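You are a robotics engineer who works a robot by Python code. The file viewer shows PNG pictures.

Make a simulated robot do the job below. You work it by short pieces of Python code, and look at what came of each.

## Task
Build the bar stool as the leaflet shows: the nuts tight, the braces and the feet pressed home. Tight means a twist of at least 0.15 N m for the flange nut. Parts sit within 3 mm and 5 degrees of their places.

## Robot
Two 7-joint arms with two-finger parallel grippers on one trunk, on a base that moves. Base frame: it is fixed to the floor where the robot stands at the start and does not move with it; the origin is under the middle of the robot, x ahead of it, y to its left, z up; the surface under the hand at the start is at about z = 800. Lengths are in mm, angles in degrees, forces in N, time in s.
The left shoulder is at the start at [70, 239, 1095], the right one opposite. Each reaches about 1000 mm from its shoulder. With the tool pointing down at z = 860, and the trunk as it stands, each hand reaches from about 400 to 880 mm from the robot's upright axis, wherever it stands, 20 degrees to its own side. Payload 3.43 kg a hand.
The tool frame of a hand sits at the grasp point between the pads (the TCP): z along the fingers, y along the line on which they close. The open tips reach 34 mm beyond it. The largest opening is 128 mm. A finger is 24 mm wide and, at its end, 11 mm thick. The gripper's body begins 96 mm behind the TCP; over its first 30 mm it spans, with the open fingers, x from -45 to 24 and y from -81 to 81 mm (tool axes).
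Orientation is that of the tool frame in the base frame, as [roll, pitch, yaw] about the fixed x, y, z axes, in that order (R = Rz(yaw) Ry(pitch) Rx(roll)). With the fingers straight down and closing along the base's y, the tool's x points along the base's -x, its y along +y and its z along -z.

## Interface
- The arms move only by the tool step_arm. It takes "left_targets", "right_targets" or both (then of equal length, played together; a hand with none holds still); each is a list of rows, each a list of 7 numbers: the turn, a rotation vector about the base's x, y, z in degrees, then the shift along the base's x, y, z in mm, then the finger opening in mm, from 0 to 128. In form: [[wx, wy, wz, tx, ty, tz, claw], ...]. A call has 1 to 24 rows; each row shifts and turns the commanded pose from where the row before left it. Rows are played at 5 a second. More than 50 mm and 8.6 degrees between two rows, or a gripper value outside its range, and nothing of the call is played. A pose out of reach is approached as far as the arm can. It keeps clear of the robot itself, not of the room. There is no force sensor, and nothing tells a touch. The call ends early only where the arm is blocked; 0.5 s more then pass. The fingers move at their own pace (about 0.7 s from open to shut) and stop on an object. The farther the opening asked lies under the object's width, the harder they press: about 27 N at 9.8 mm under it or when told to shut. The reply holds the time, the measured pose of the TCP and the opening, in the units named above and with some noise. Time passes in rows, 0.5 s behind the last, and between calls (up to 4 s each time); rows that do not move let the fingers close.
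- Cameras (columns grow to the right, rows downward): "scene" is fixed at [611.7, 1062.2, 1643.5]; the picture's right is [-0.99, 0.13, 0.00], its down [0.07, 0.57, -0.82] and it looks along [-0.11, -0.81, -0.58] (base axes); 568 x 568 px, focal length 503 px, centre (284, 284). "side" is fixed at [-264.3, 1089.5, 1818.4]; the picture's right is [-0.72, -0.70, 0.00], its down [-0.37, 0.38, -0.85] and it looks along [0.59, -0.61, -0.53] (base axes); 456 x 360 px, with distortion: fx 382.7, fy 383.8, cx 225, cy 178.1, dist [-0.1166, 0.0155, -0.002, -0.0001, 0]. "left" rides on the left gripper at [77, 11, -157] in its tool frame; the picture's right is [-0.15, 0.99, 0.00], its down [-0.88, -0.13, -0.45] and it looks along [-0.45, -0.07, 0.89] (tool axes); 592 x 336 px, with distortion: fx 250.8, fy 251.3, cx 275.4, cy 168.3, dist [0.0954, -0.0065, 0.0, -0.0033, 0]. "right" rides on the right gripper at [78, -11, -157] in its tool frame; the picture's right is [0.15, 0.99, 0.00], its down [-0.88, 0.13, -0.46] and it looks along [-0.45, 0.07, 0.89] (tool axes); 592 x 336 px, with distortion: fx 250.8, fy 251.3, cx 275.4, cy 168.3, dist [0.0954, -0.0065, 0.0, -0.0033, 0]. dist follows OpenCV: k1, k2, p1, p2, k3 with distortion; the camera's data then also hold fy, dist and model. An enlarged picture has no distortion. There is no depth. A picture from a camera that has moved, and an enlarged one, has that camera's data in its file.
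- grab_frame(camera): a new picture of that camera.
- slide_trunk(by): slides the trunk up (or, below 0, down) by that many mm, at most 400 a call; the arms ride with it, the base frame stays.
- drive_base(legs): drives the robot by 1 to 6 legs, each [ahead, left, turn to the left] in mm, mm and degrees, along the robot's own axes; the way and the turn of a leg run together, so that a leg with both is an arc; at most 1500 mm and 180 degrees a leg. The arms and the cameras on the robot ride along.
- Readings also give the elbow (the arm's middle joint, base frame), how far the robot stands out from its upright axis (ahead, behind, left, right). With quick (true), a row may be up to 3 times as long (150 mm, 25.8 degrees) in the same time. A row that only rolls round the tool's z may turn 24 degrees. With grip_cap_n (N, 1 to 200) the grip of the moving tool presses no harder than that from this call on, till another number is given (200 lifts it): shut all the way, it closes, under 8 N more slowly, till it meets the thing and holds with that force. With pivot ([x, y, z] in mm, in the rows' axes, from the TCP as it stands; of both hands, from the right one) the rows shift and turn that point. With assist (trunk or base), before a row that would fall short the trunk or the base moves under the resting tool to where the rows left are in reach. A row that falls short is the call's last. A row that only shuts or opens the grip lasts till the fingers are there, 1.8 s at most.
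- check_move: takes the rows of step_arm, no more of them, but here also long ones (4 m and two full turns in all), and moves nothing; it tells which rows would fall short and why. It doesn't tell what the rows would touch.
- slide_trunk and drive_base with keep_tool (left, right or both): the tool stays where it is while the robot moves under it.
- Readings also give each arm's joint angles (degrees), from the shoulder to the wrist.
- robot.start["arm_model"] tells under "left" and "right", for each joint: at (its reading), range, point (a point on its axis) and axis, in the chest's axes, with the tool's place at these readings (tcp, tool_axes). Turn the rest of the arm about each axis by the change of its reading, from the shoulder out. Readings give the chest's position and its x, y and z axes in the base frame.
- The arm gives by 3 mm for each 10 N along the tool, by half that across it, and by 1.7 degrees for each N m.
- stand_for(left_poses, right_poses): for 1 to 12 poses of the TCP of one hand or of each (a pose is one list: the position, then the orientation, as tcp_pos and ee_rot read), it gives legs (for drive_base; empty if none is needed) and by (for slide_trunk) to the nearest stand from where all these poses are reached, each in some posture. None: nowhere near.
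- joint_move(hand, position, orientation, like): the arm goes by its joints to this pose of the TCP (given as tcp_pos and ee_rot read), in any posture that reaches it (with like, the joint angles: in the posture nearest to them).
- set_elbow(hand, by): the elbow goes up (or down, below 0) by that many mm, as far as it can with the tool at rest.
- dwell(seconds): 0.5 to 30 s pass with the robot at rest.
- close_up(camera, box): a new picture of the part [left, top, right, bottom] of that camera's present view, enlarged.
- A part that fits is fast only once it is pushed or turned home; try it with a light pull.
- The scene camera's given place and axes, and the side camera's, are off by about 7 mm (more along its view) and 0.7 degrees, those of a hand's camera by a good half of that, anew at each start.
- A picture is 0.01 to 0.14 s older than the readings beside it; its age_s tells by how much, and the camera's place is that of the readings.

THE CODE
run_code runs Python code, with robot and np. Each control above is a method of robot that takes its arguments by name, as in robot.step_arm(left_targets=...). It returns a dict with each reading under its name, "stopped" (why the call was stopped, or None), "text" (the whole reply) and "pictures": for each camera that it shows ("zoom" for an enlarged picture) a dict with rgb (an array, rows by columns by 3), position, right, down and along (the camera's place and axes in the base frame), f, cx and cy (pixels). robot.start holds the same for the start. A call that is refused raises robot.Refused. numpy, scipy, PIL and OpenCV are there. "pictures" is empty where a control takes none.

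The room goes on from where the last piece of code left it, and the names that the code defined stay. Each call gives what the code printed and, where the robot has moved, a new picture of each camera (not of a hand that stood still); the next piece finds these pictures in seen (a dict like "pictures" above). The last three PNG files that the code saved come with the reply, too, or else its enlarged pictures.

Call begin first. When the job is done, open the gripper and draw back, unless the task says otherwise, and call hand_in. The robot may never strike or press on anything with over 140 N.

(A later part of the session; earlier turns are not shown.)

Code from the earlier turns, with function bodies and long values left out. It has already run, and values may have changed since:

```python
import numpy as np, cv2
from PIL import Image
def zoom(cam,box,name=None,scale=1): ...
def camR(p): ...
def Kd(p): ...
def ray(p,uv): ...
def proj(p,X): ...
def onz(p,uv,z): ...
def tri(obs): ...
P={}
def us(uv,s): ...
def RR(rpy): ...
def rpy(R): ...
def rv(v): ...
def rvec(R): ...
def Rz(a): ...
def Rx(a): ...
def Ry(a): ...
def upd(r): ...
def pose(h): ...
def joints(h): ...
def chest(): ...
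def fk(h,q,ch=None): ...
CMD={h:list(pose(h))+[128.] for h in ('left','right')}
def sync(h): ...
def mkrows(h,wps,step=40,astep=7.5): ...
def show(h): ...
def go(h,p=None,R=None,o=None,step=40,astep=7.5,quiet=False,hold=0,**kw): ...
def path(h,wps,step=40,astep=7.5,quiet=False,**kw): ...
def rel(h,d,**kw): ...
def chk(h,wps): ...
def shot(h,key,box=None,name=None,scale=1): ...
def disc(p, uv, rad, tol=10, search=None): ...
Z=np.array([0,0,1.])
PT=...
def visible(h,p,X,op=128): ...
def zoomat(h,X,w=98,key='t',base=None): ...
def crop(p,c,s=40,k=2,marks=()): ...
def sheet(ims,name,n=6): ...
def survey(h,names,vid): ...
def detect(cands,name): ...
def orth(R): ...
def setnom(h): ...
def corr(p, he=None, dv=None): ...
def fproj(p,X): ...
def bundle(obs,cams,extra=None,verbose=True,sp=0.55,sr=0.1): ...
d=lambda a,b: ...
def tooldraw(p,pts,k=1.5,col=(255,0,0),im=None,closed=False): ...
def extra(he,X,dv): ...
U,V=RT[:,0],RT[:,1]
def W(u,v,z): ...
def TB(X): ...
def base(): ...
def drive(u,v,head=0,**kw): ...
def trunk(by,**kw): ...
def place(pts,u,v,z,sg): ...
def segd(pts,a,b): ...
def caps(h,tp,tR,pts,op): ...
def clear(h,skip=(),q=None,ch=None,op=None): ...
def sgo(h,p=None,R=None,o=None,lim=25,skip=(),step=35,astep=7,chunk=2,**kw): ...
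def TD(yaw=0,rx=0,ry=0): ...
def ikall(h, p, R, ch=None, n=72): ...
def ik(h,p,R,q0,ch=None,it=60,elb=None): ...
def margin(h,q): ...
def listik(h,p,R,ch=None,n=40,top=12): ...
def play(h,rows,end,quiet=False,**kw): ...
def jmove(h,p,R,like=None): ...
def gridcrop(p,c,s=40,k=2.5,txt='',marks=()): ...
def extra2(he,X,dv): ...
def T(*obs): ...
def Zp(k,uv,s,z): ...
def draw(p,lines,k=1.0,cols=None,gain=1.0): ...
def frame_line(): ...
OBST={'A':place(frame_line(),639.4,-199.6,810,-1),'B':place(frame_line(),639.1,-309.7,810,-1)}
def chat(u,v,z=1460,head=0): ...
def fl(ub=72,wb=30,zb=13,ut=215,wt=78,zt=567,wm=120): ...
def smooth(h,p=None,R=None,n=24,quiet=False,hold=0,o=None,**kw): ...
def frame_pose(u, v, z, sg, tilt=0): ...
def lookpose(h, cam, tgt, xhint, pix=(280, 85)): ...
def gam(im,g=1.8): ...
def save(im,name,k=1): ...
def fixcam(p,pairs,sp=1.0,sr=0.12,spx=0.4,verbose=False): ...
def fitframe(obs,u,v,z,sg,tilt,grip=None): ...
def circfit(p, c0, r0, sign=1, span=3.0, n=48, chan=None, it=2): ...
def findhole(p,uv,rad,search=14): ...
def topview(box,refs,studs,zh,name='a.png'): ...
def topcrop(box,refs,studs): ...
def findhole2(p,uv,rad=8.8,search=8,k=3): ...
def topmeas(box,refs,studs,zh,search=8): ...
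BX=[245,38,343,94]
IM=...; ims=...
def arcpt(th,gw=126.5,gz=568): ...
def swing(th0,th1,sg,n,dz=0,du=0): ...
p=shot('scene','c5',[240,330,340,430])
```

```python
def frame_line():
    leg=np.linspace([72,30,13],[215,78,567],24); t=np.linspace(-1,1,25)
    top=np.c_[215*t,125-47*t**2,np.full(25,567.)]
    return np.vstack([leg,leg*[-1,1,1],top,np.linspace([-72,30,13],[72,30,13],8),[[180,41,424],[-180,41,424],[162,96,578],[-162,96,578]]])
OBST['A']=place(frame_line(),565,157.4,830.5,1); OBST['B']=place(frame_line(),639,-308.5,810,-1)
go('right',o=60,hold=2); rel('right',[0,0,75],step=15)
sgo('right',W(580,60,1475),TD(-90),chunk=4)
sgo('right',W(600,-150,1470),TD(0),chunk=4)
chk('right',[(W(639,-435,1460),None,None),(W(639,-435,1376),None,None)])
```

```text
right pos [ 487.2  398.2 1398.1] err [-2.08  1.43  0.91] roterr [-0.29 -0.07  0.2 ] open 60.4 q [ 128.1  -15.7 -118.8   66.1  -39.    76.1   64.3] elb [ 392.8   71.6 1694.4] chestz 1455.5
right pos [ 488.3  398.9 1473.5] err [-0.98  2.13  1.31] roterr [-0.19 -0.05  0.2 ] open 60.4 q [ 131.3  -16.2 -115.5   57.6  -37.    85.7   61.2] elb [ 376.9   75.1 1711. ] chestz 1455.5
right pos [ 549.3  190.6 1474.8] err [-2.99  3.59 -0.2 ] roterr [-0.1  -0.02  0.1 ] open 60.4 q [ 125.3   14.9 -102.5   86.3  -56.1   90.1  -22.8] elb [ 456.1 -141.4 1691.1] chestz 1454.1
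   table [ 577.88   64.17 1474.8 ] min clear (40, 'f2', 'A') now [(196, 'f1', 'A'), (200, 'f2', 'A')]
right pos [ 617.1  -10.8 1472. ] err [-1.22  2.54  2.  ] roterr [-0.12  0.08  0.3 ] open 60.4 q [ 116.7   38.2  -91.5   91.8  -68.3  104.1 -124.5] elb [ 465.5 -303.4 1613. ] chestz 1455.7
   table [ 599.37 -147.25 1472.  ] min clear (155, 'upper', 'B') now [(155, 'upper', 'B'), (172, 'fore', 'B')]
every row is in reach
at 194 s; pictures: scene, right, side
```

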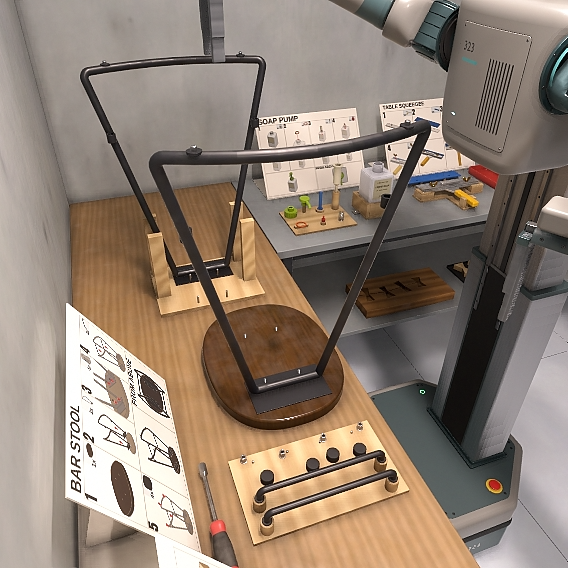

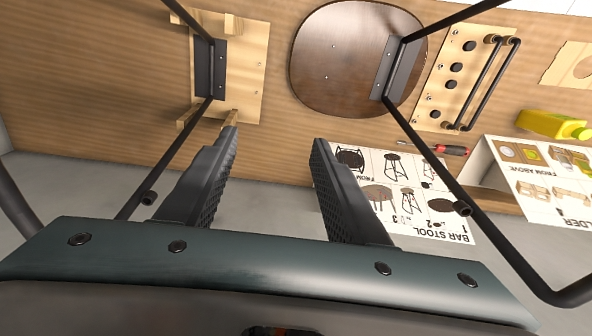

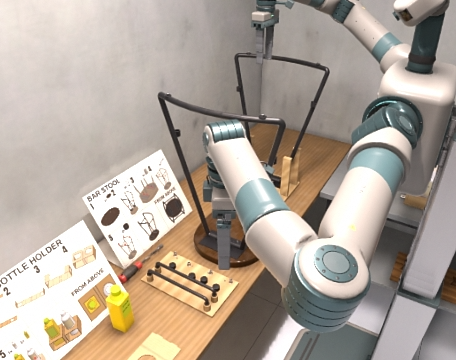

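```python
sgo('right',W(639.5,-435.5,1450),TD(0),chunk=4,skip=('f1','f2'))
go('right',W(640,-435.5,1376),step=15,hold=1); print(TB(pose('right')[0]))
p=shot('right','t',[200,100,360,190])
im=tooldraw(p,[[40,0,0],[-30,0,0]],2)
for dy in(-9,9): im=tooldraw(p,[[40,dy,0],[-30,dy,0]],2,(0,255,0),im)
Image.fromarray(im).save('a.png')
```

```text
right pos [ 717.2 -280.9 1451. ] err [-2.89  2.1   1.  ] roterr [-0.02  0.1   0.2 ] open 60.4 q [ 117.7   53.7  -99.5   68.9  -79.4  107.9 -164.9] elb [ 417.1 -404.2 1578.6] chestz 1455.0
   table [ 637.14 -432.81 1451.  ] min clear (146, 'body', 'B') now [(146, 'body', 'B'), (163, 'upper', 'B')]
right pos [ 717.7 -281.1 1376.9] err [-2.88  1.79  0.9 ] roterr [-0.12  0.08  0.2 ] open 60.4 q [ 111.5   57.2  -99.6   75.3  -81.1  101.3 -162.4] elb [ 413.7 -420.1 1542. ] chestz 1455.0
[ 637.59 -433.12 1376.9 ]
at 200 s; pictures: scene, right, side, a.png
```

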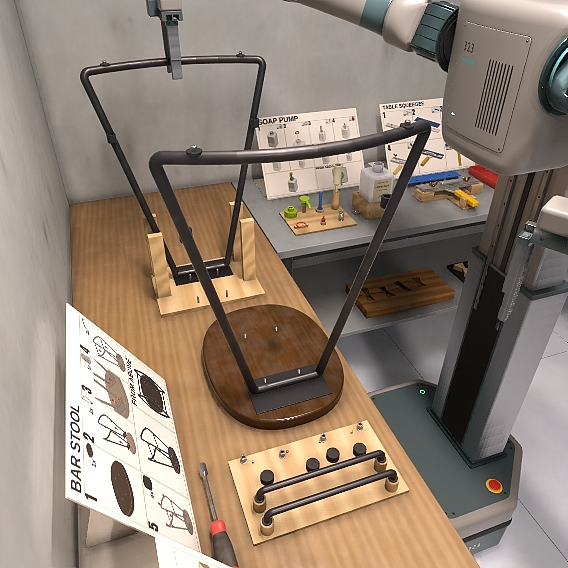

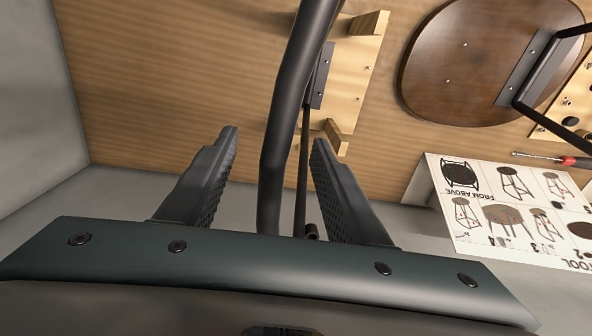

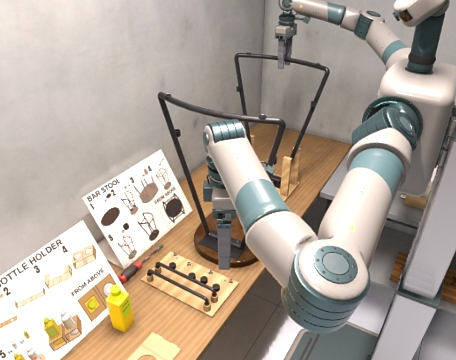

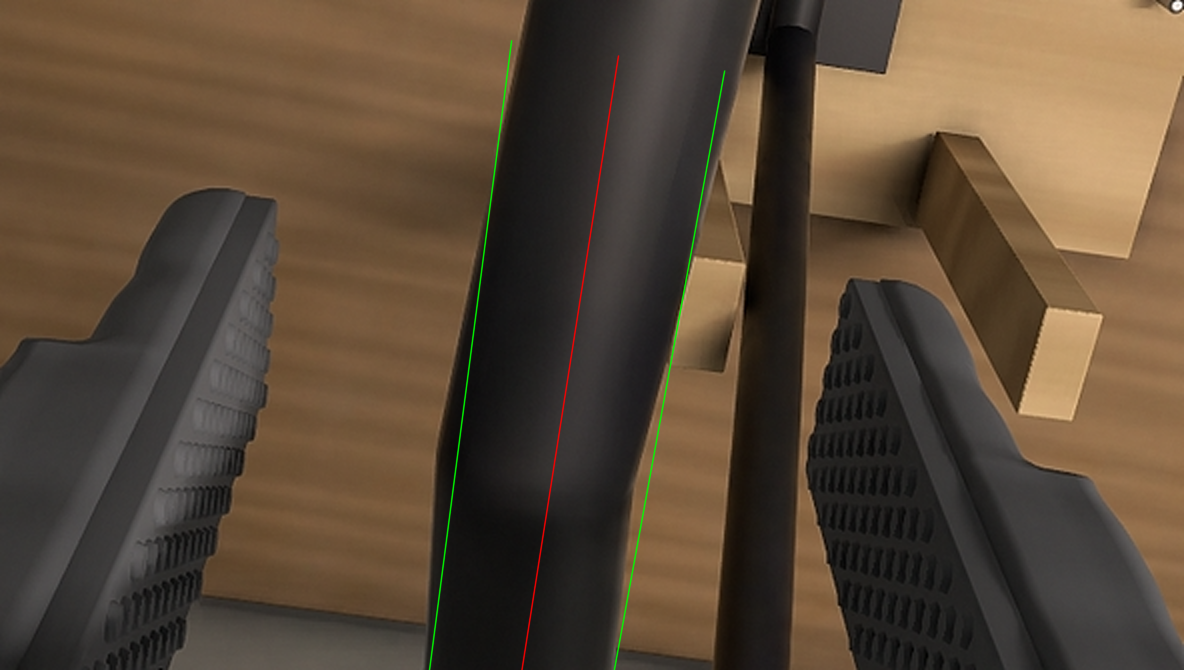

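```python
for uv in [(1046,307),(1102,315),(1073,420),(1018,412),(745,262),(725,372)]: print(Zp('t',uv,2,1003))
for uv in [(937,132),(980,138),(918,228)]: print('foot',Zp('t',uv,2,810))
for z in (1550,1580,1610):
    print(z); chk('right',[(W(640,-435,1430),None,None),(W(640,-300,1450),None,None),(W(640,-270,z),None,None),(W(640,-120,z),None,None),(W(566,0,z),None,None),(W(566,0,1420),None,None)])
```

```text
[ 740.93 -270.01 1003.  ]
[ 740.99 -252.62 1003.  ]
[ 776.04 -251.97 1003.  ]
[ 775.86 -269.54 1003.  ]
[ 740.   -362.39 1003.  ]
[ 775.78 -361.75 1003.  ]
foot [ 741.55 -268.3   810.  ]
foot [ 741.45 -251.    810.  ]
foot [ 781.11 -266.62  810.  ]
1550
every row is in reach
1580
every row is in reach
1610
every row is in reach
at 200 s; pictures: scene, side
```

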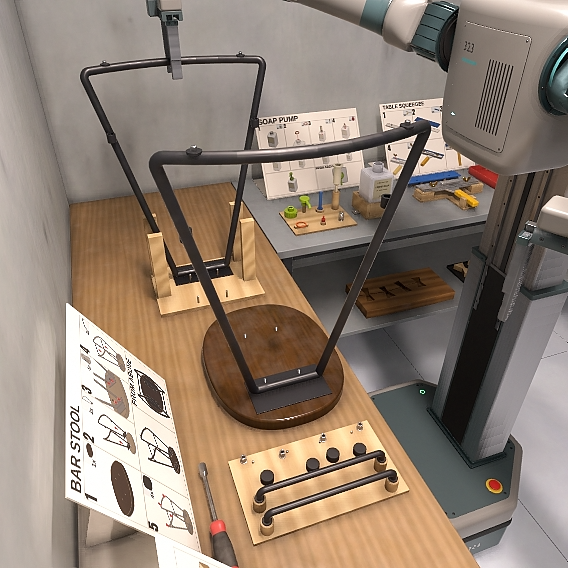

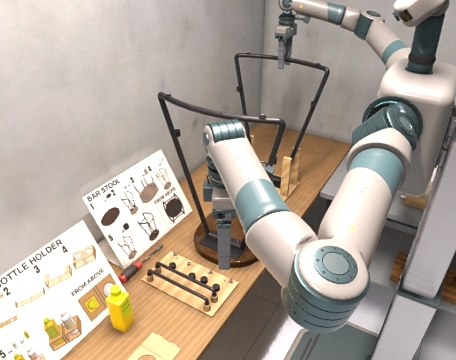

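```python
rel('right',W(0.8,-1,0),quiet=True)
go('right',o=24,hold=2); go('right',o=0,hold=4)
rel('right',[0,0,45],step=3,hold=2)
shot('scene','h2',[150,200,260,330])
rel('right',V*75+Z*15,step=4,quiet=True)
rel('right',V*65+Z*5,step=4,hold=4)
shot('scene','h3',[150,200,260,330])
sheet([P['h2']['rgb'],P['h3']['rgb']],'a.png')
```

```text
right pos [ 719.2 -281.8 1377.6] err [-2.38  1.88  1.6 ] roterr [-0.12  0.08  0.2 ] open 24.6 q [ 111.4   57.   -99.5   74.8  -81.1  101.3 -162.8] elb [ 415.2 -419.5 1546.3] chestz 1455.0
right pos [ 719.2 -281.7 1377.6] err [-2.38  1.98  1.6 ] roterr [-0.12  0.08  0.2 ] open 19.2 q [ 111.8   57.  -100.7   74.9  -80.7  100.6 -162.9] elb [ 414.3 -418.9 1546.1] chestz 1457.1
right pos [ 720.1 -281.9 1421.1] err [-1.48  1.78  0.1 ] roterr [-0.14  0.17  0.3 ] open 19.2 q [ 114.9   55.3  -99.2   71.7  -80.3  105.3 -164. ] elb [ 414.3 -409.8 1566.1] chestz 1456.6
right pos [ 689.  -144.8 1443.9] err [-1.56  2.36  2.9 ] roterr [-0.04  0.19  0.3 ] open 19.2 q [ 116.    47.5  -97.2   81.8  -74.2  104.4 -145.3] elb [ 442.4 -364.  1587.8] chestz 1455.0
at 217 s; pictures: scene, right, side, a.png
```

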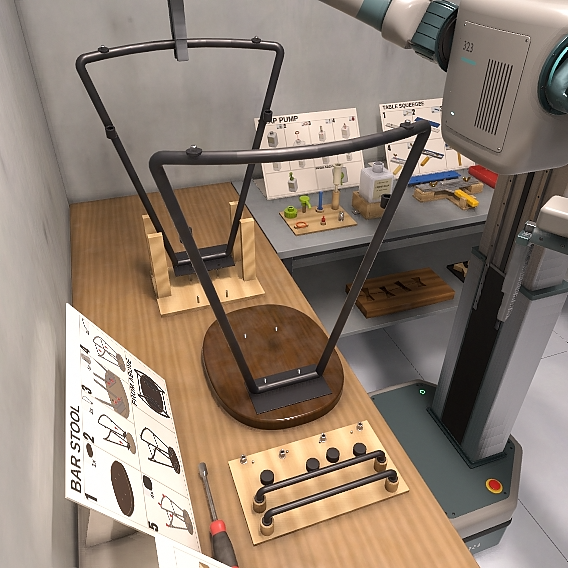

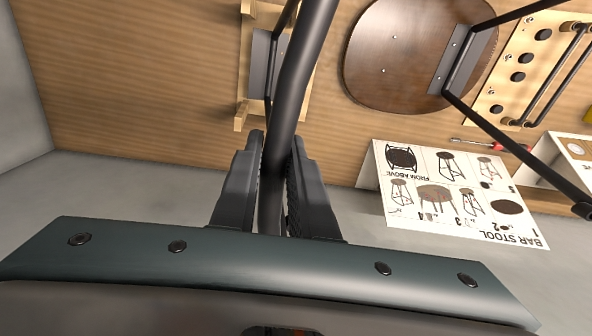

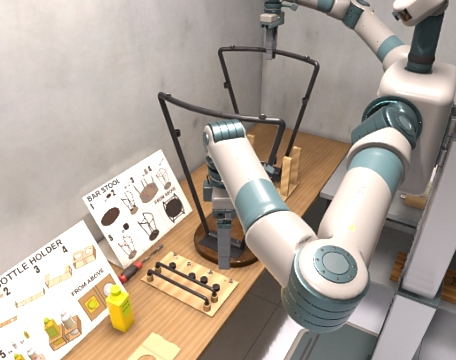

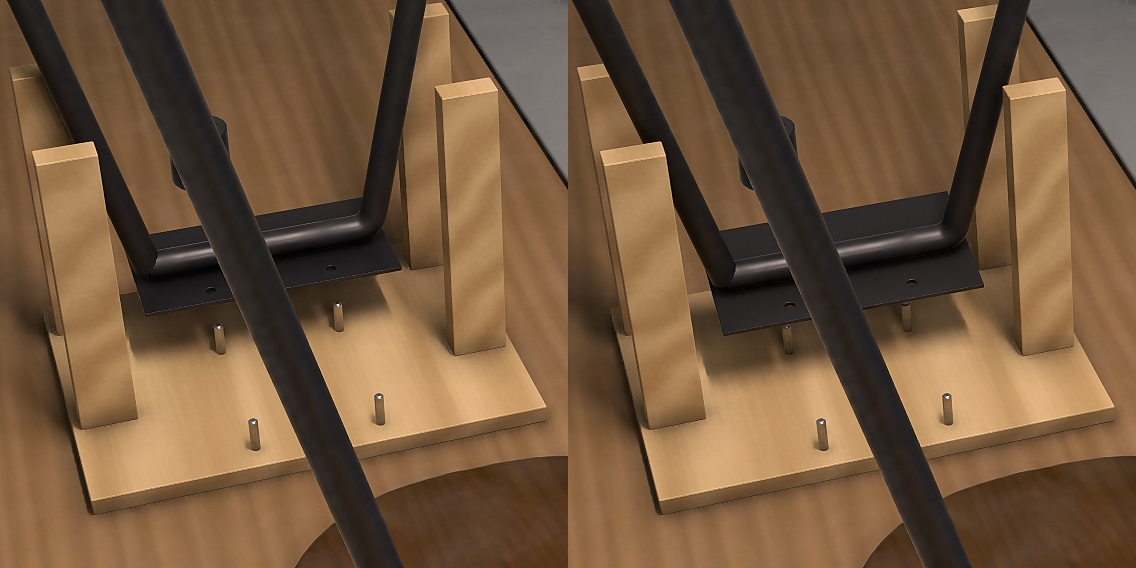

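```python
def heldB():
    tp=TB(pose('right')[0]); t_,R_=frame_pose(tp[0],tp[1],tp[2]-582,-1,12.56); OBST['B']=frame_line()@R_.T+t_
    print('   clear',clear('right',(('B','f1'),('B','f2'),('B','body'),('B','cam'),('B','wrist'))))
smooth('right',W(640.5,-288,1530),n=16); heldB()
smooth('right',W(640.5,-280,1600),n=14); heldB()
smooth('right',W(630,-130,1600),n=22); heldB()
smooth('right',W(590,-40,1530),n=20); heldB()
smooth('right',W(565,0,1450),n=20,hold=6); heldB()
p=shot('right','r1',[245,38,343,94]); save(gam(p['rgb']),'a.png',2)
p=shot('scene','c4',[215,280,315,380]); save(gam(p['rgb'],1.5),'b.png',2)
print(proj(corr(P['r1']),[PT[n] for n in('s_lf','s_ln','s_rf','s_rn')])*2)
```

```text
right pos [ 686.7 -137.7 1530.3] err [-1.69  1.24  0.3 ] roterr [0.  0.  0.3] open 19.2 q [ 126.7   41.8 -104.3   72.6  -67.3  108.  -149.6] elb [ 431.3 -334.  1651.9] chestz 1455.5
   clear [(129, 'upper', 'B'), (133, 'fore', 'B')]
right pos [ 685.3 -129.1 1602.6] err [-1.32  2.04  2.6 ] roterr [-0.1  -0.02  0.3 ] open 19.2 q [ 132.2   35.4 -107.5   61.3  -63.8  113.  -154.6] elb [ 421.1 -295.4 1693.7] chestz 1455.3
   clear [(103, 'upper', 'B'), (106, 'fore', 'B')]
right pos [ 643.6   13.8 1600.8] err [0.45 0.99 0.8 ] roterr [-0.1  -0.02  0.3 ] open 19.2 q [ 132.1   25.9 -104.9   67.7  -56.8  108.1 -138.3] elb [ 429.9 -227.1 1717.9] chestz 1455.3
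   clear [(143, 'fore', 'B'), (152, 'fore2', 'B')]
right pos [ 583.    93.4 1530.4] err [-1.2   1.69  0.4 ] roterr [-0.12  0.08  0.2 ] open 19.2 q [ 130.2   24.1 -104.4   84.6  -54.3   96.9 -122.5] elb [ 444.  -211.8 1710.1] chestz 1455.0
   clear [(176, 'fore2', 'B'), (187, 'fore', 'B')]
right pos [ 549.2  126.6 1452.1] err [-1.76  1.43  2.1 ] roterr [-0.12  0.08  0.1 ] open 19.2 q [ 126.6   23.1 -106.1   96.1  -57.    86.8 -113.3] elb [ 456.8 -201.8 1690.4] chestz 1455.8
   clear [(180, 'fore2', 'B'), (218, 'fore', 'B')]
[[ 982.4   624.84]
 [1063.67  272.66]
 [ 347.66  528.37]
 [ 397.27  166.15]]
at 239 s; pictures: scene, right, side, a.png, b.png
```

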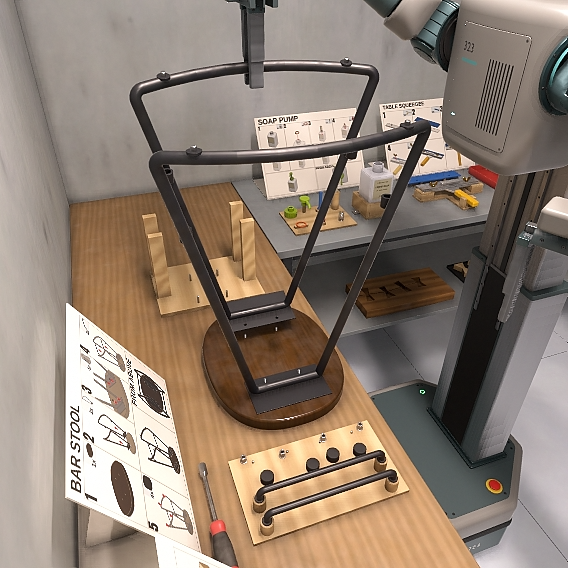

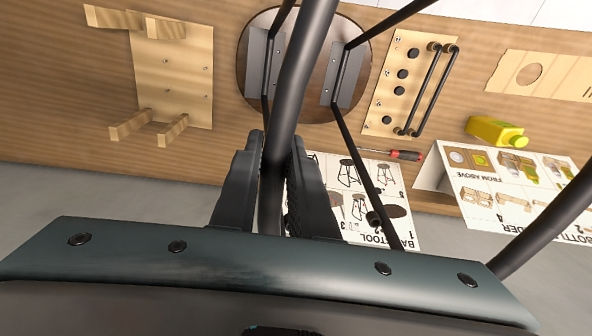

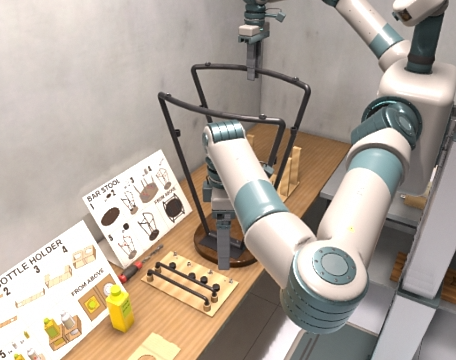

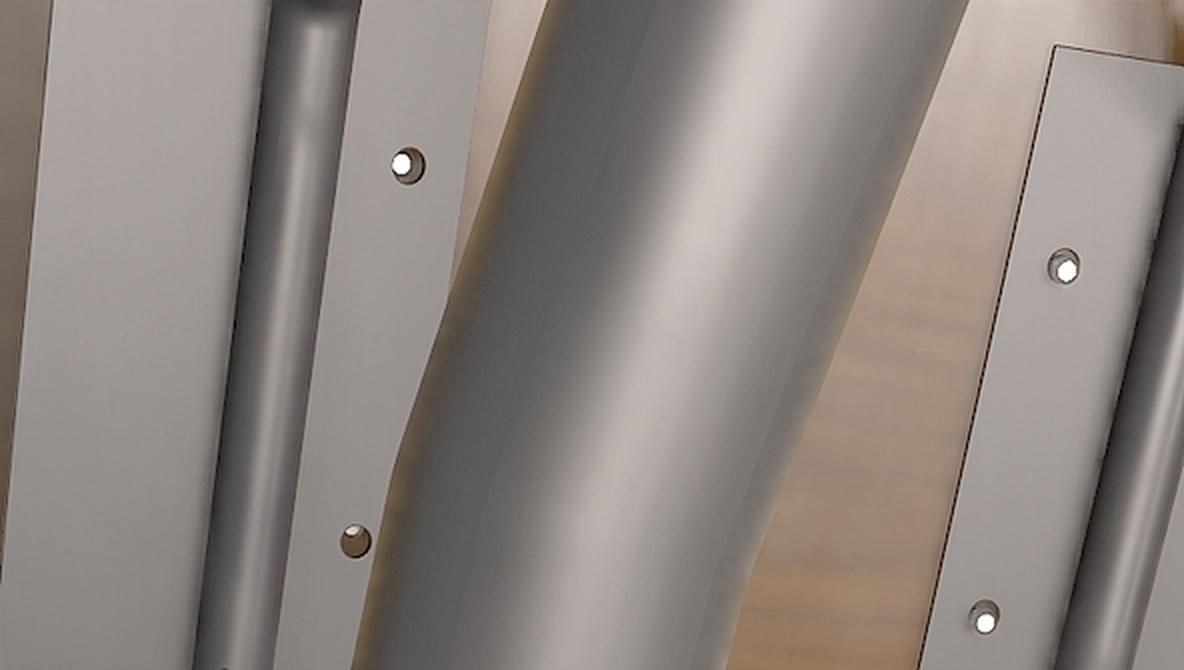

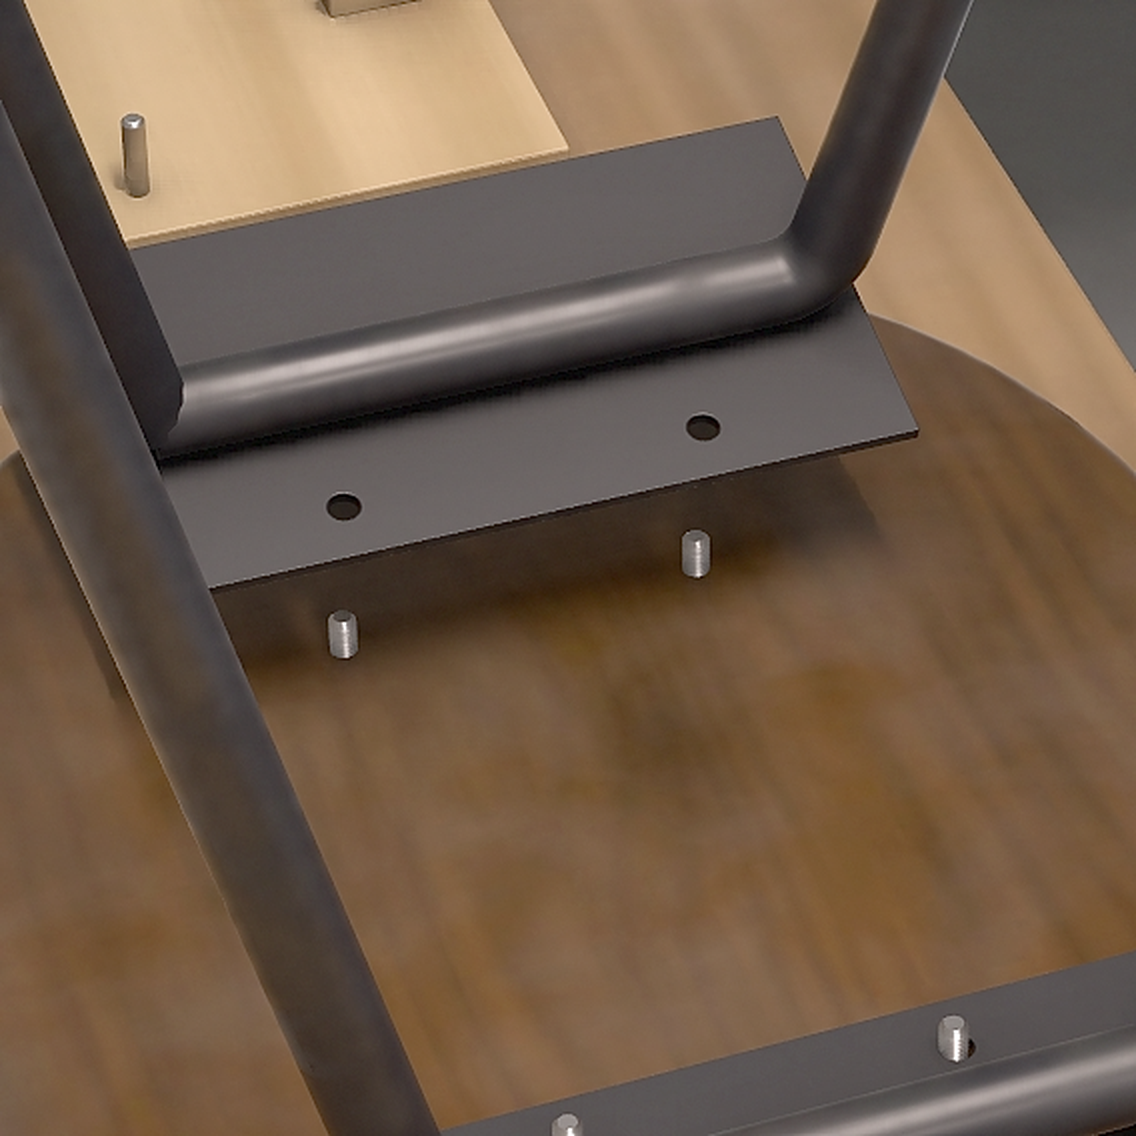

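```python
q=fixcam(P['r1'],[(PT['s_ln'],us((1067,271),2)),(PT['s_lf'],us((985,622),2)),(PT['s_rn'],us((401,164),2))],verbose=True)
c4=corr(P['c4']); print(proj(c4,[PT['s_rf'],PT['s_rn']])*2)
t_,R_=fitframe([(q,(40,0,3),us((408,166),2)),(q,(-40,0,3),us((356,541),2)),(c4,(40,0,3),us((703,427),2)),(c4,(-40,0,3),us((344,506),2)),(c4,(85,82,3),us((778,117),2)),(c4,(85,-12,3),us((917,430),2))],565,0,870,-1,12,q['tp'])
print(TB(q['tp']),R_.T@(q['tp']-t_))
d_=(PT['s_rn']+PT['s_rf'])/2-t_; d_[2]=843.5-t_[2]; print(TB(d_))
smooth('right',CMD['right'][0]+d_,n=14,hold=6)
IM=[]
for i in range(5):
    e,ims=topmeas(BX,['s_lf','s_ln'],['s_rn','s_rf'],846.5); m=e.mean(0)+[0,-0.3]; IM+=ims
    if np.abs(m).max()<0.45: break
    smooth('right',CMD['right'][0]+W(-0.7*m[0],-0.7*m[1],0),n=5,hold=6,quiet=True)
sheet(IM,'a.png',8)
```

```text
fixcam [ 0.25 -0.3   0.68 -0.01 -0.05  0.02] res 0.3391992746416008
[[340.57 615.36]
 [694.3  534.87]]
frame u,v,z,tilt,pitch,yaw [563.5    1.88 868.49  12.26  -0.16  -0.49] res [ 1.2 -0.2 -1.2  0.1 -0.2  1.8 -0.5  0.5 -0.4 -1.2  0.8 -1.3 -1.5 -1.  -1.6]
[ 565.14   -0.02 1452.14] [ -3.27 125.75 569.93]
[  1.42  -0.52 -24.99]
right pos [ 550.5  126.3 1426. ] err [-1.96  1.32  0.99] roterr [-0.12  0.08  0.1 ] open 19.2 q [ 125.1   23.4 -107.3   98.1  -58.7   84.3 -112.3] elb [ 461.6 -202.6 1683.1] chestz 1455.6
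hole-stud [-0.92  0.75] [-1.26  0.44] tcp [ 565.21    0.54 1426.03]
hole-stud [-0.  0.] [-0.12 -0.17] tcp [ 566.46   -0.07 1426.43]
at 245 s; pictures: scene, right, side, a.png
```

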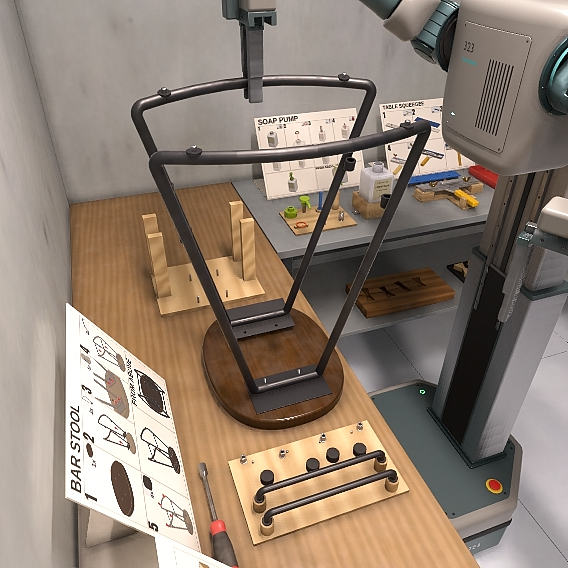

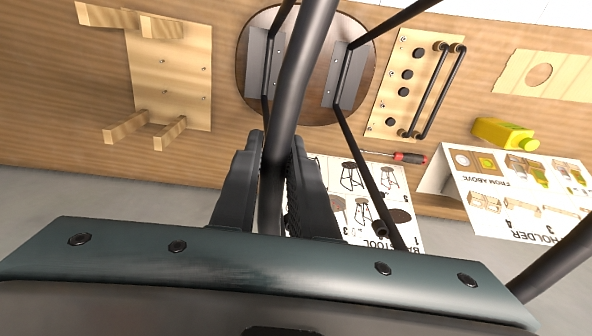

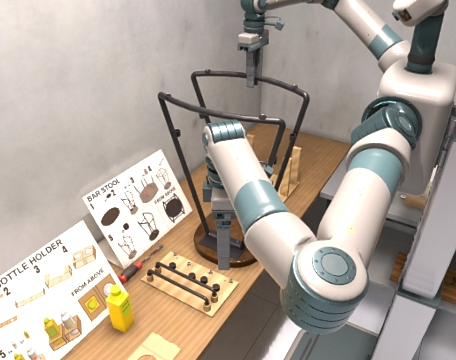

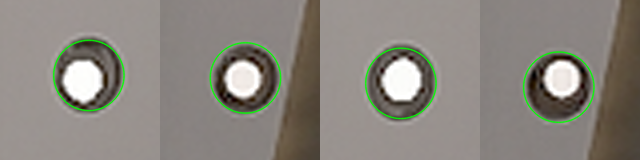

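```python
IM=[]
for k,zh in enumerate((843,840,837)):
    smooth('right',CMD['right'][0]+W(0,0,-3.3),n=6,hold=2)
    e,ims=topmeas(BX,['s_lf','s_ln'],['s_rn','s_rf'],zh); IM+=ims
sheet(IM,'a.png',8)
p=shot('scene','c4',[215,280,315,380]); save(gam(p['rgb'],1.5),'b.png',1.5)
```

```text
right pos [ 551.4  126.8 1422.6] err [-1.85  1.85  0.89] roterr [-0.12  0.08  0.1 ] open 19.2 q [ 124.8   23.5 -107.3   98.2  -59.    84.1 -112.2] elb [ 462.9 -204.  1678.9] chestz 1455.6
hole-stud [-1.12  0.27] [-1.34 -0.04] tcp [ 565.8    -1.23 1423.5 ]
right pos [ 552.   125.4 1419.1] err [-1.25  0.45  0.69] roterr [-0.12  0.08  0.1 ] open 19.2 q [ 124.6   23.5 -107.4   98.5  -59.3   83.9 -112.1] elb [ 464.  -204.3 1678.1] chestz 1455.6
hole-stud [-0.46  0.37] [-0.63  0.22] tcp [ 566.8    -0.49 1420.3 ]
right pos [ 550.8  125.6 1416.6] err [-2.45  0.65  1.49] roterr [-0.19 -0.04  0.2 ] open 19.2 q [ 124.3   23.6 -107.5   98.8  -59.6   83.5 -111.9] elb [ 466.5 -205.5 1675.6] chestz 1455.6
hole-stud [0.05 0.6 ] [-0.19  0.28] tcp [ 566.33   -0.39 1416.18]
at 250 s; pictures: scene, right, side, a.png, b.png
```

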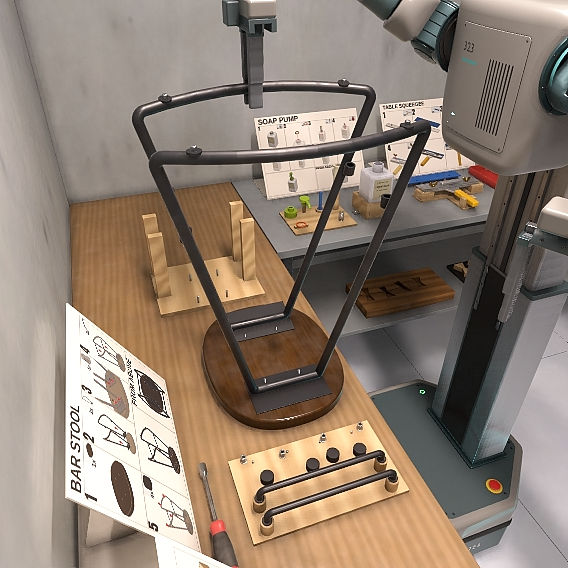

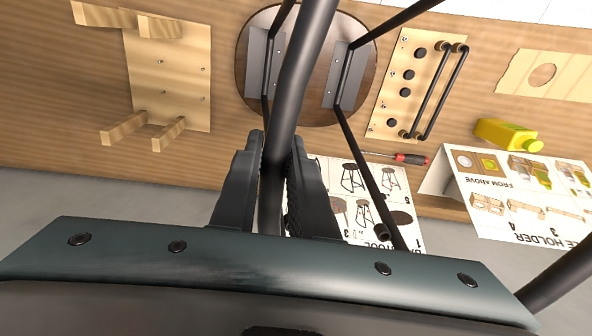

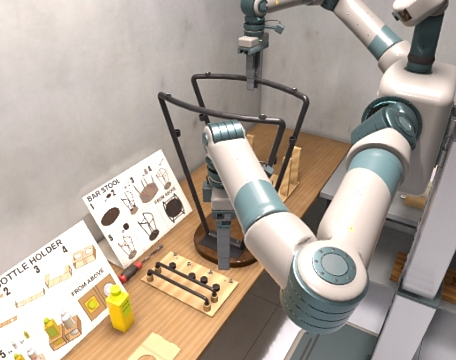

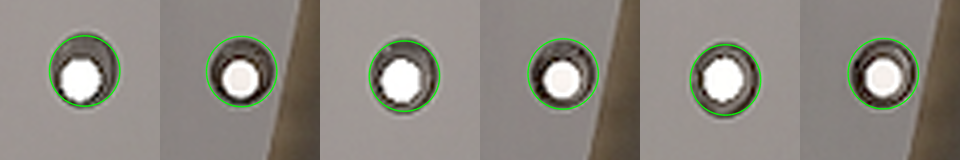

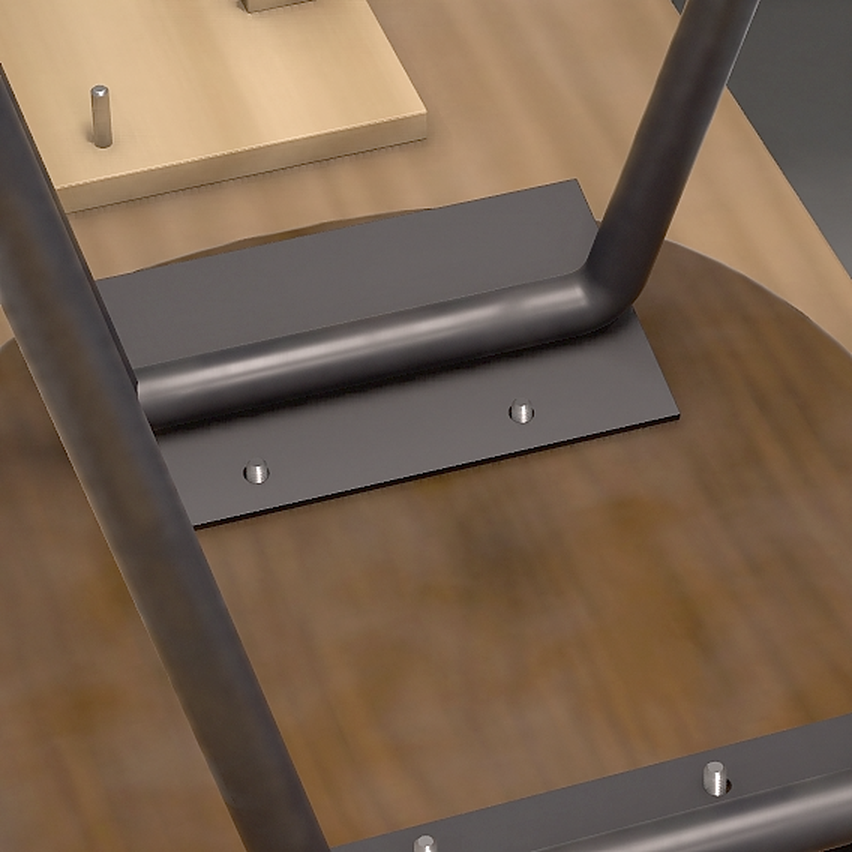

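```python
swing(12.3,6,-1,20,dz=-1.5)
swing(6,0.05,-1,22); go('right',hold=3)
p=shot('scene','c4',[215,280,315,380]); save(gam(p['rgb'],1.5),'a.png',1.3)
go('right',o=24,hold=4); go('right',o=50,hold=6)
p=shot('right','t',[200,100,360,190]); save(p['rgb'],'b.png',1.2)
p=shot('scene','c4',[215,280,315,380]); save(gam(p['rgb'],1.5),'c.png',1.3)
```

```text
right pos [ 563.7   63.3 1412.9] err [-3.69  0.6   4.39] roterr [0.29 0.07 0.1 ] open 19.2 q [ 124.9   31.2 -109.2  102.   -61.    84.5 -116.1] elb [ 458.4 -259.9 1663.7] chestz 1454.7
right pos [ 577.9    5.3 1401. ] err [-2.69  0.69  3.74] roterr [ 0.31 -0.03  0.2 ] open 19.2 q [ 124.9   38.3 -110.6  104.3  -63.4   85.7 -120.4] elb [ 446.4 -308.9 1646.9] chestz 1454.8
right pos [ 578.     5.2 1401. ] err [-2.59  0.59  3.74] roterr [ 0.22 -0.05  0.2 ] open 19.2 q [ 124.9   38.3 -110.6  104.3  -63.4   85.7 -120.4] elb [ 446.4 -308.9 1646.9] chestz 1454.8
right pos [ 578.2    6.5 1398.4] err [-2.39  1.89  1.14] roterr [0.19 0.04 0.2 ] open 24.0 q [ 124.6   38.2 -110.7  104.3  -63.7   85.5 -120.4] elb [ 448.6 -308.3 1644.8] chestz 1454.8
right pos [ 578.1    6.4 1398.7] err [-2.49  1.79  1.44] roterr [0.15 0.24 0.3 ] open 50.0 q [ 124.6   38.2 -110.7  104.2  -63.6   85.6 -120.4] elb [ 448.6 -307.8 1647.7] chestz 1454.8
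at 264 s; pictures: scene, right, side, a.png, b.png, c.png
```

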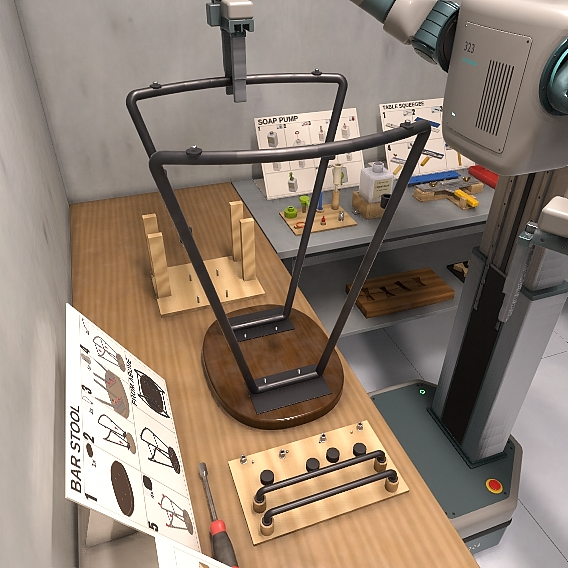

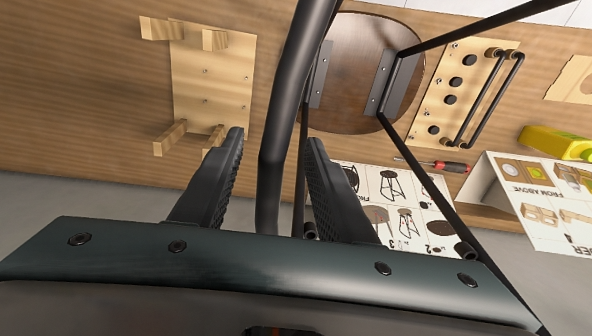

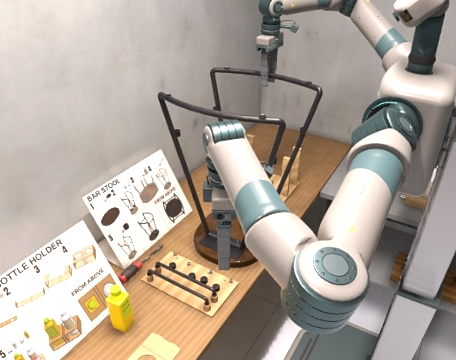

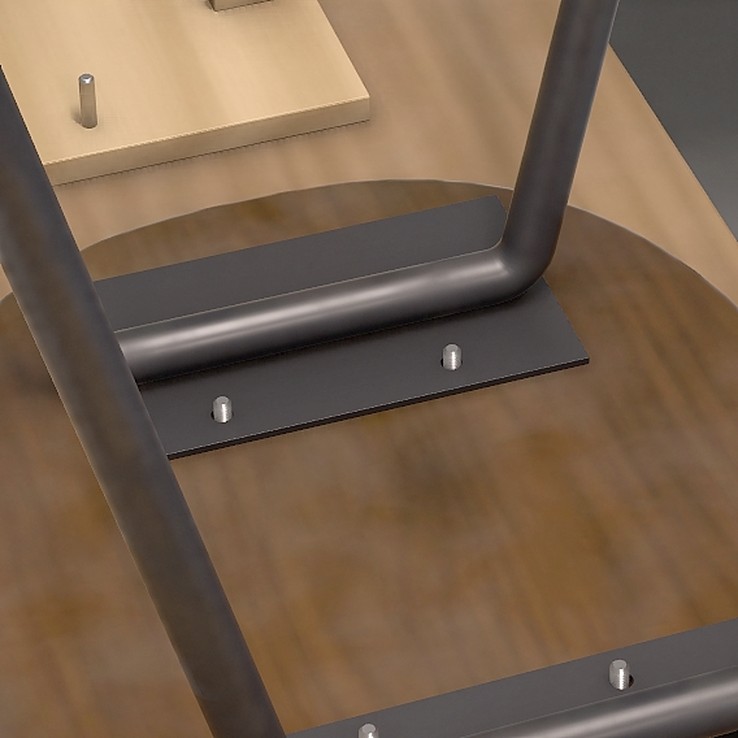

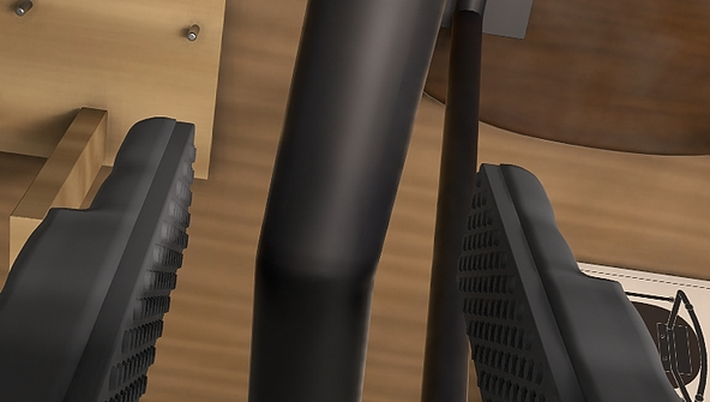

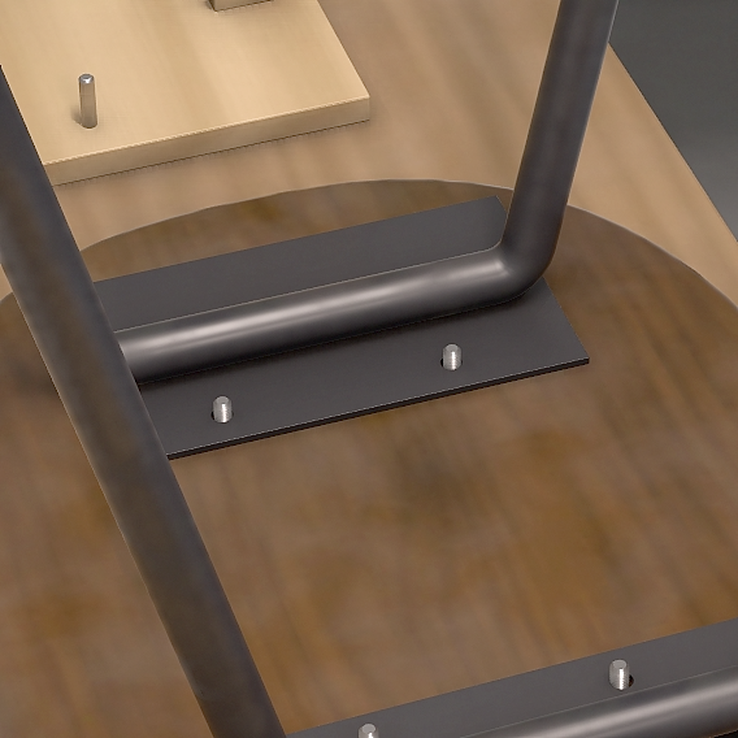

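```python
OBST['B']=place(frame_line(),565,1.4,830.5,-1)
go('right',o=70,hold=1); rel('right',[0,0,75],step=15)
PT.update({'k_rn':W(385,-39.6,1263.5),'k_rf':W(745,-39.6,1263.5),'k_ln':W(385,198.4,1263.5),'k_lf':W(745,198.4,1263.5),
           'g_rn':W(402.6,-95,1415),'g_rf':W(727.4,-95,1415),'g_ln':W(402.6,253.7,1415),'g_lf':W(727.4,253.7,1415)})
KN=['k_rn','k_ln','k_rf','k_lf']; SN=['s_rn','s_ln','s_rf','s_lf']; GN=['g_rn','g_ln','g_rf','g_lf']
def csheet(cands,name,s=60,n=4,size=300,g=1.6):
    ims=[];CC=[]
    for c,nm in cands:
        p=dict(P[c+nm]); p['rgb']=gam(p['rgb'],g); im,cc=gridcrop(p,proj(corr(p),PT[nm])[0],s,size/2/s,c+' '+nm); ims.append(im); CC.append(cc)
    sheet(ims,name,n); return CC
sgo('right',W(470,80,1470),TD(0),o=128,chunk=4)
C1=survey('right',KN+SN+GN,'R2')
sgo('right',W(740,80,1440),TD(0),chunk=4)
C1+=survey('right',KN+SN+GN,'R3')
CK=[c for c in C1 if c[1][0]!='s']; CS=[c for c in C1 if c[1][0]=='s']; print(CK,CS)
CC=csheet(CK,'a.png',80)
```

```text
right pos [ 578.7    6.7 1398.3] err [-1.89  2.09  1.04] roterr [-0.05 -0.22  0.2 ] open 70.2 q [ 124.6   38.1 -110.7  104.5  -64.1   85.5 -120.2] elb [ 448.6 -307.8 1647.7] chestz 1454.8
right pos [ 578.9    6.2 1473.6] err [-1.69  1.59  1.34] roterr [-0.05 -0.22  0.2 ] open 70.2 q [ 130.    36.4 -108.7   98.1  -58.4   92.2 -123.5] elb [ 430.5 -304.3 1679.1] chestz 1454.5
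right pos [ 440.3  184.2 1471.7] err [-0.3   2.06  1.7 ] roterr [-0.08 -0.12  0.1 ] open 128.3 q [ 132.6   16.  -102.5  104.3  -50.2   82.1  -99.7] elb [ 430.5 -157.1 1736.3] chestz 1455.7
   table [ 470.17   82.07 1471.7 ] min clear (45, 'f2', 'B') now [(104, 'f1', 'A'), (108, 'f2', 'B')]
right pos [ 703.2  246.6 1440.4] err [-0.69  4.64  0.4 ] roterr [-0.14  0.17  0.2 ] open 128.3 q [ 114.6   -2.3 -108.6   40.3  -59.5   96.8 -140.1] elb [ 472.9   -7.9 1623.4] chestz 1454.1
   table [ 740.36   84.68 1440.4 ] min clear (68, 'f1', 'A') now [(68, 'f1', 'A'), (77, 'f2', 'B')]
[('R2', 'k_ln'), ('R2', 'g_ln'), ('R3', 'k_rf'), ('R3', 'k_lf'), ('R3', 'g_lf')] [('R2', 's_rn'), ('R2', 's_ln'), ('R2', 's_rf'), ('R2', 's_lf'), ('R3', 's_lf')]
at 272 s; pictures: scene, right, side, a.png
```

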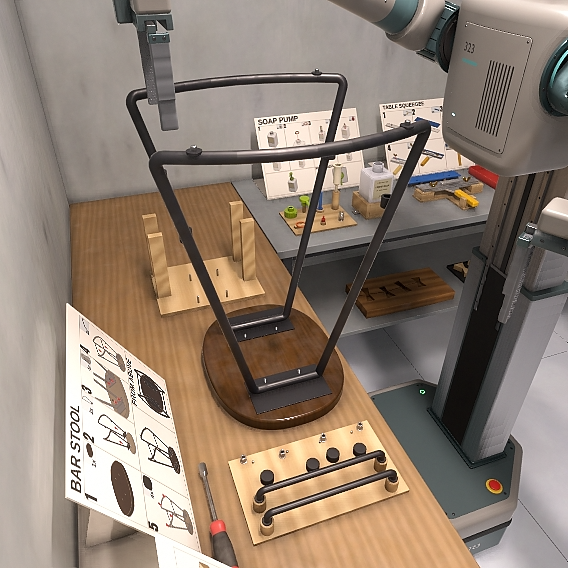

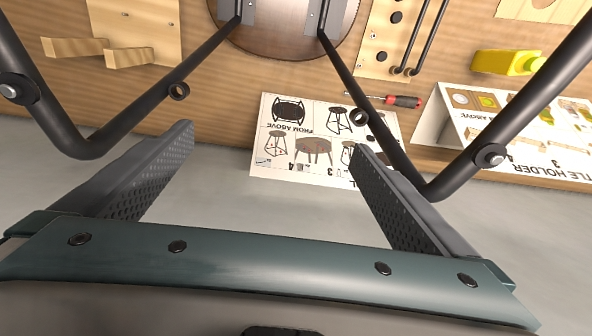

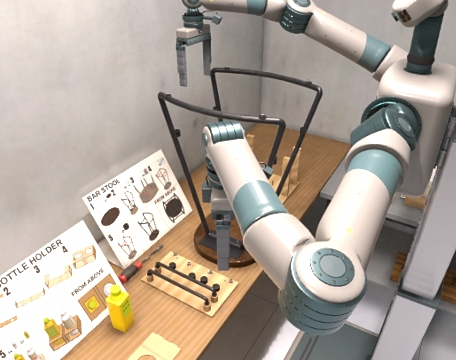

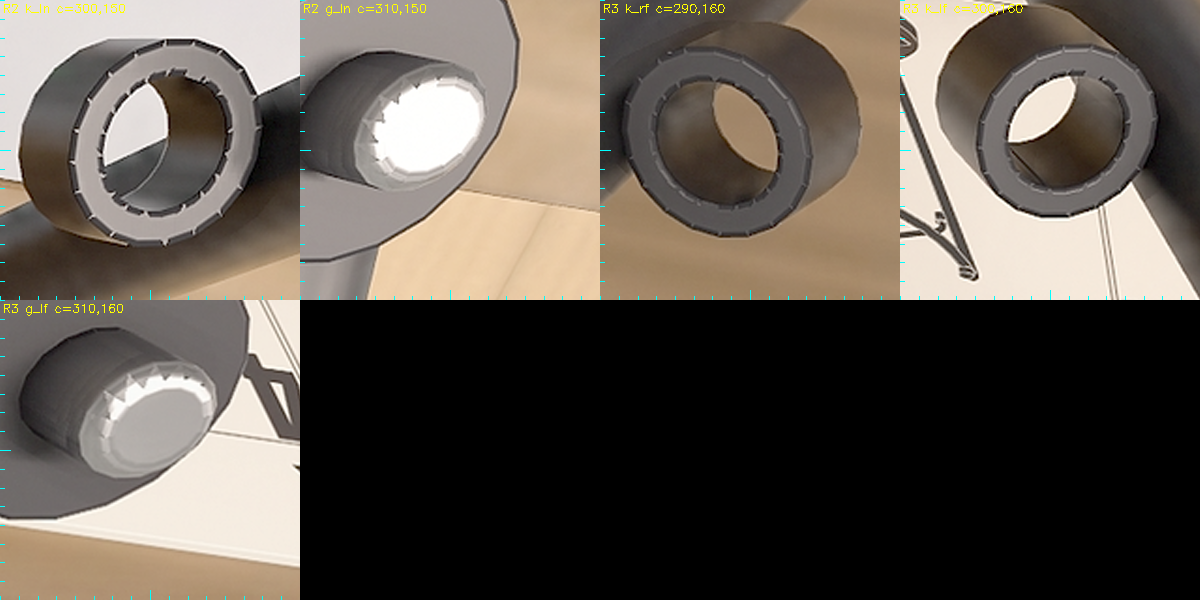

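```python
from scipy.ndimage import map_coordinates
def circ3(X,r,n=60,ax=(0,0,1)):
    a=np.linspace(0,2*np.pi,n,endpoint=False); ax=np.array(ax,float); e1=np.cross(ax,[0,1,0.]); e1/=np.linalg.norm(e1); e2=np.cross(ax,e1)
    return X+r*(np.outer(np.cos(a),e1)+np.outer(np.sin(a),e2))
def ringfit(p,X,radii,search=20,q=None,g=1.6,sig=0.9):
    q=q or corr(p); im=cv2.GaussianBlur(gam(p['rgb'],g).astype(np.float32),(0,0),sig)
    gx=cv2.Sobel(im,cv2.CV_32F,1,0)/8; gy=cv2.Sobel(im,cv2.CV_32F,0,1)/8
    pts=[];nr=[]
    for r_ in radii:
        r_,dz=(r_,0) if np.isscalar(r_) else r_
        e=proj(q,circ3(X+[0,0,dz],r_)); t=np.roll(e,-1,0)-np.roll(e,1,0); t/=np.linalg.norm(t,axis=1)[:,None]; pts.append(e); nr.append(np.c_[t[:,1],-t[:,0]])
    pts=np.vstack(pts); nr=np.vstack(nr)
    def score(D):
        xy=pts[None]+D[:,None]; s=0
        for c in range(3):
            s=s+(map_coordinates(gx[:,:,c],[xy[...,1],xy[...,0]],order=1)*nr[:,0]+map_coordinates(gy[:,:,c],[xy[...,1],xy[...,0]],order=1)*nr[:,1])**2
        return (s**0.25).mean(1)
    a=np.arange(-search,search+.1,1.); D=np.stack(np.meshgrid(a,a),-1).reshape(-1,2); b=D[np.argmax(score(D))]
    a=np.arange(-1.2,1.21,.2); D=b+np.stack(np.meshgrid(a,a),-1).reshape(-1,2); s=score(D); b=D[np.argmax(s)]
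    c=proj(q,X)[0]+b; ext=max(25,1.25*np.abs(pts-proj(q,X)[0]).max())
    pp=dict(p); pp['rgb']=gam(p['rgb'],g); v=crop(pp,c,ext,100/ext,[(e+b,0.01,(255,0,0)) for e in pts[::3]])
    return c,s.max(),cv2.resize(v,(200,200))
sgo('right',W(690,60,1470),TD(0),chunk=4); C1+=survey('right',KN+SN+GN,'R4')
sgo('right',W(440,70,1470),TD(0),chunk=4); C1+=survey('right',KN+SN+GN,'R5')
go('right',o=10,hold=3,quiet=True)
sgo('right',W(400,80,1450),TD(0),chunk=4); C1+=survey('right',KN+SN+GN,'R6')
for c,w in(('scene',94),('side',76)):
    b=shot(c,c+'0')
    for n in KN+GN: zoomat(c,PT[n],w,c+n,b); C1.append((c,n))
CK=[c for c in C1 if c[1][0]=='k']; ims=[]; DK=[]
for c,n in CK:
    uv,s_,im=ringfit(P[c+n],PT[n],[7.1,10.7],24); DK.append(uv); cv2.putText(im,'%d %s %s %.1f'%(len(ims),c,n,s_),(2,12),0,0.42,(255,255,0),1); ims.append(im)
sheet(ims,'a.png',6)
```

```text
right pos [ 658.   212.5 1470. ] err [-1.56  1.12  0.  ] roterr [-0.05 -0.22  0.1 ] open 128.3 q [ 120.8    6.3 -108.    59.4  -57.    94.3 -131. ] elb [ 470.6  -75.3 1663. ] chestz 1455.4
   table [ 688.73   61.44 1470.  ] min clear (77, 'f2', 'B') now [(77, 'f2', 'B'), (109, 'f1', 'A')]
right pos [ 412.3  166.8 1472. ] err [-1.26  1.06  2.  ] roterr [-0.05 -0.22  0.1 ] open 128.3 q [ 134.4   18.  -101.6  109.8  -49.1   80.7  -96.5] elb [ 418.5 -173.7 1739.6] chestz 1454.5
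   table [ 439.01   71.31 1472.  ] min clear (86, 'f2', 'B') now [(86, 'f2', 'B'), (100, 'f1', 'A')]
right pos [ 370.4  168.9 1450.6] err [-1.94  2.27  0.6 ] roterr [-0.22  0.05  0.1 ] open 9.3 q [ 135.3   16.6 -101.   116.4  -48.8   75.9  -90.3] elb [ 417.5 -161.3 1751.1] chestz 1454.8
   table [ 398.61   82.64 1450.6 ] min clear (129, 'f1', 'A') now [(129, 'f1', 'A'), (135, 'f2', 'B')]
at 281 s; pictures: scene, right, side, a.png
```

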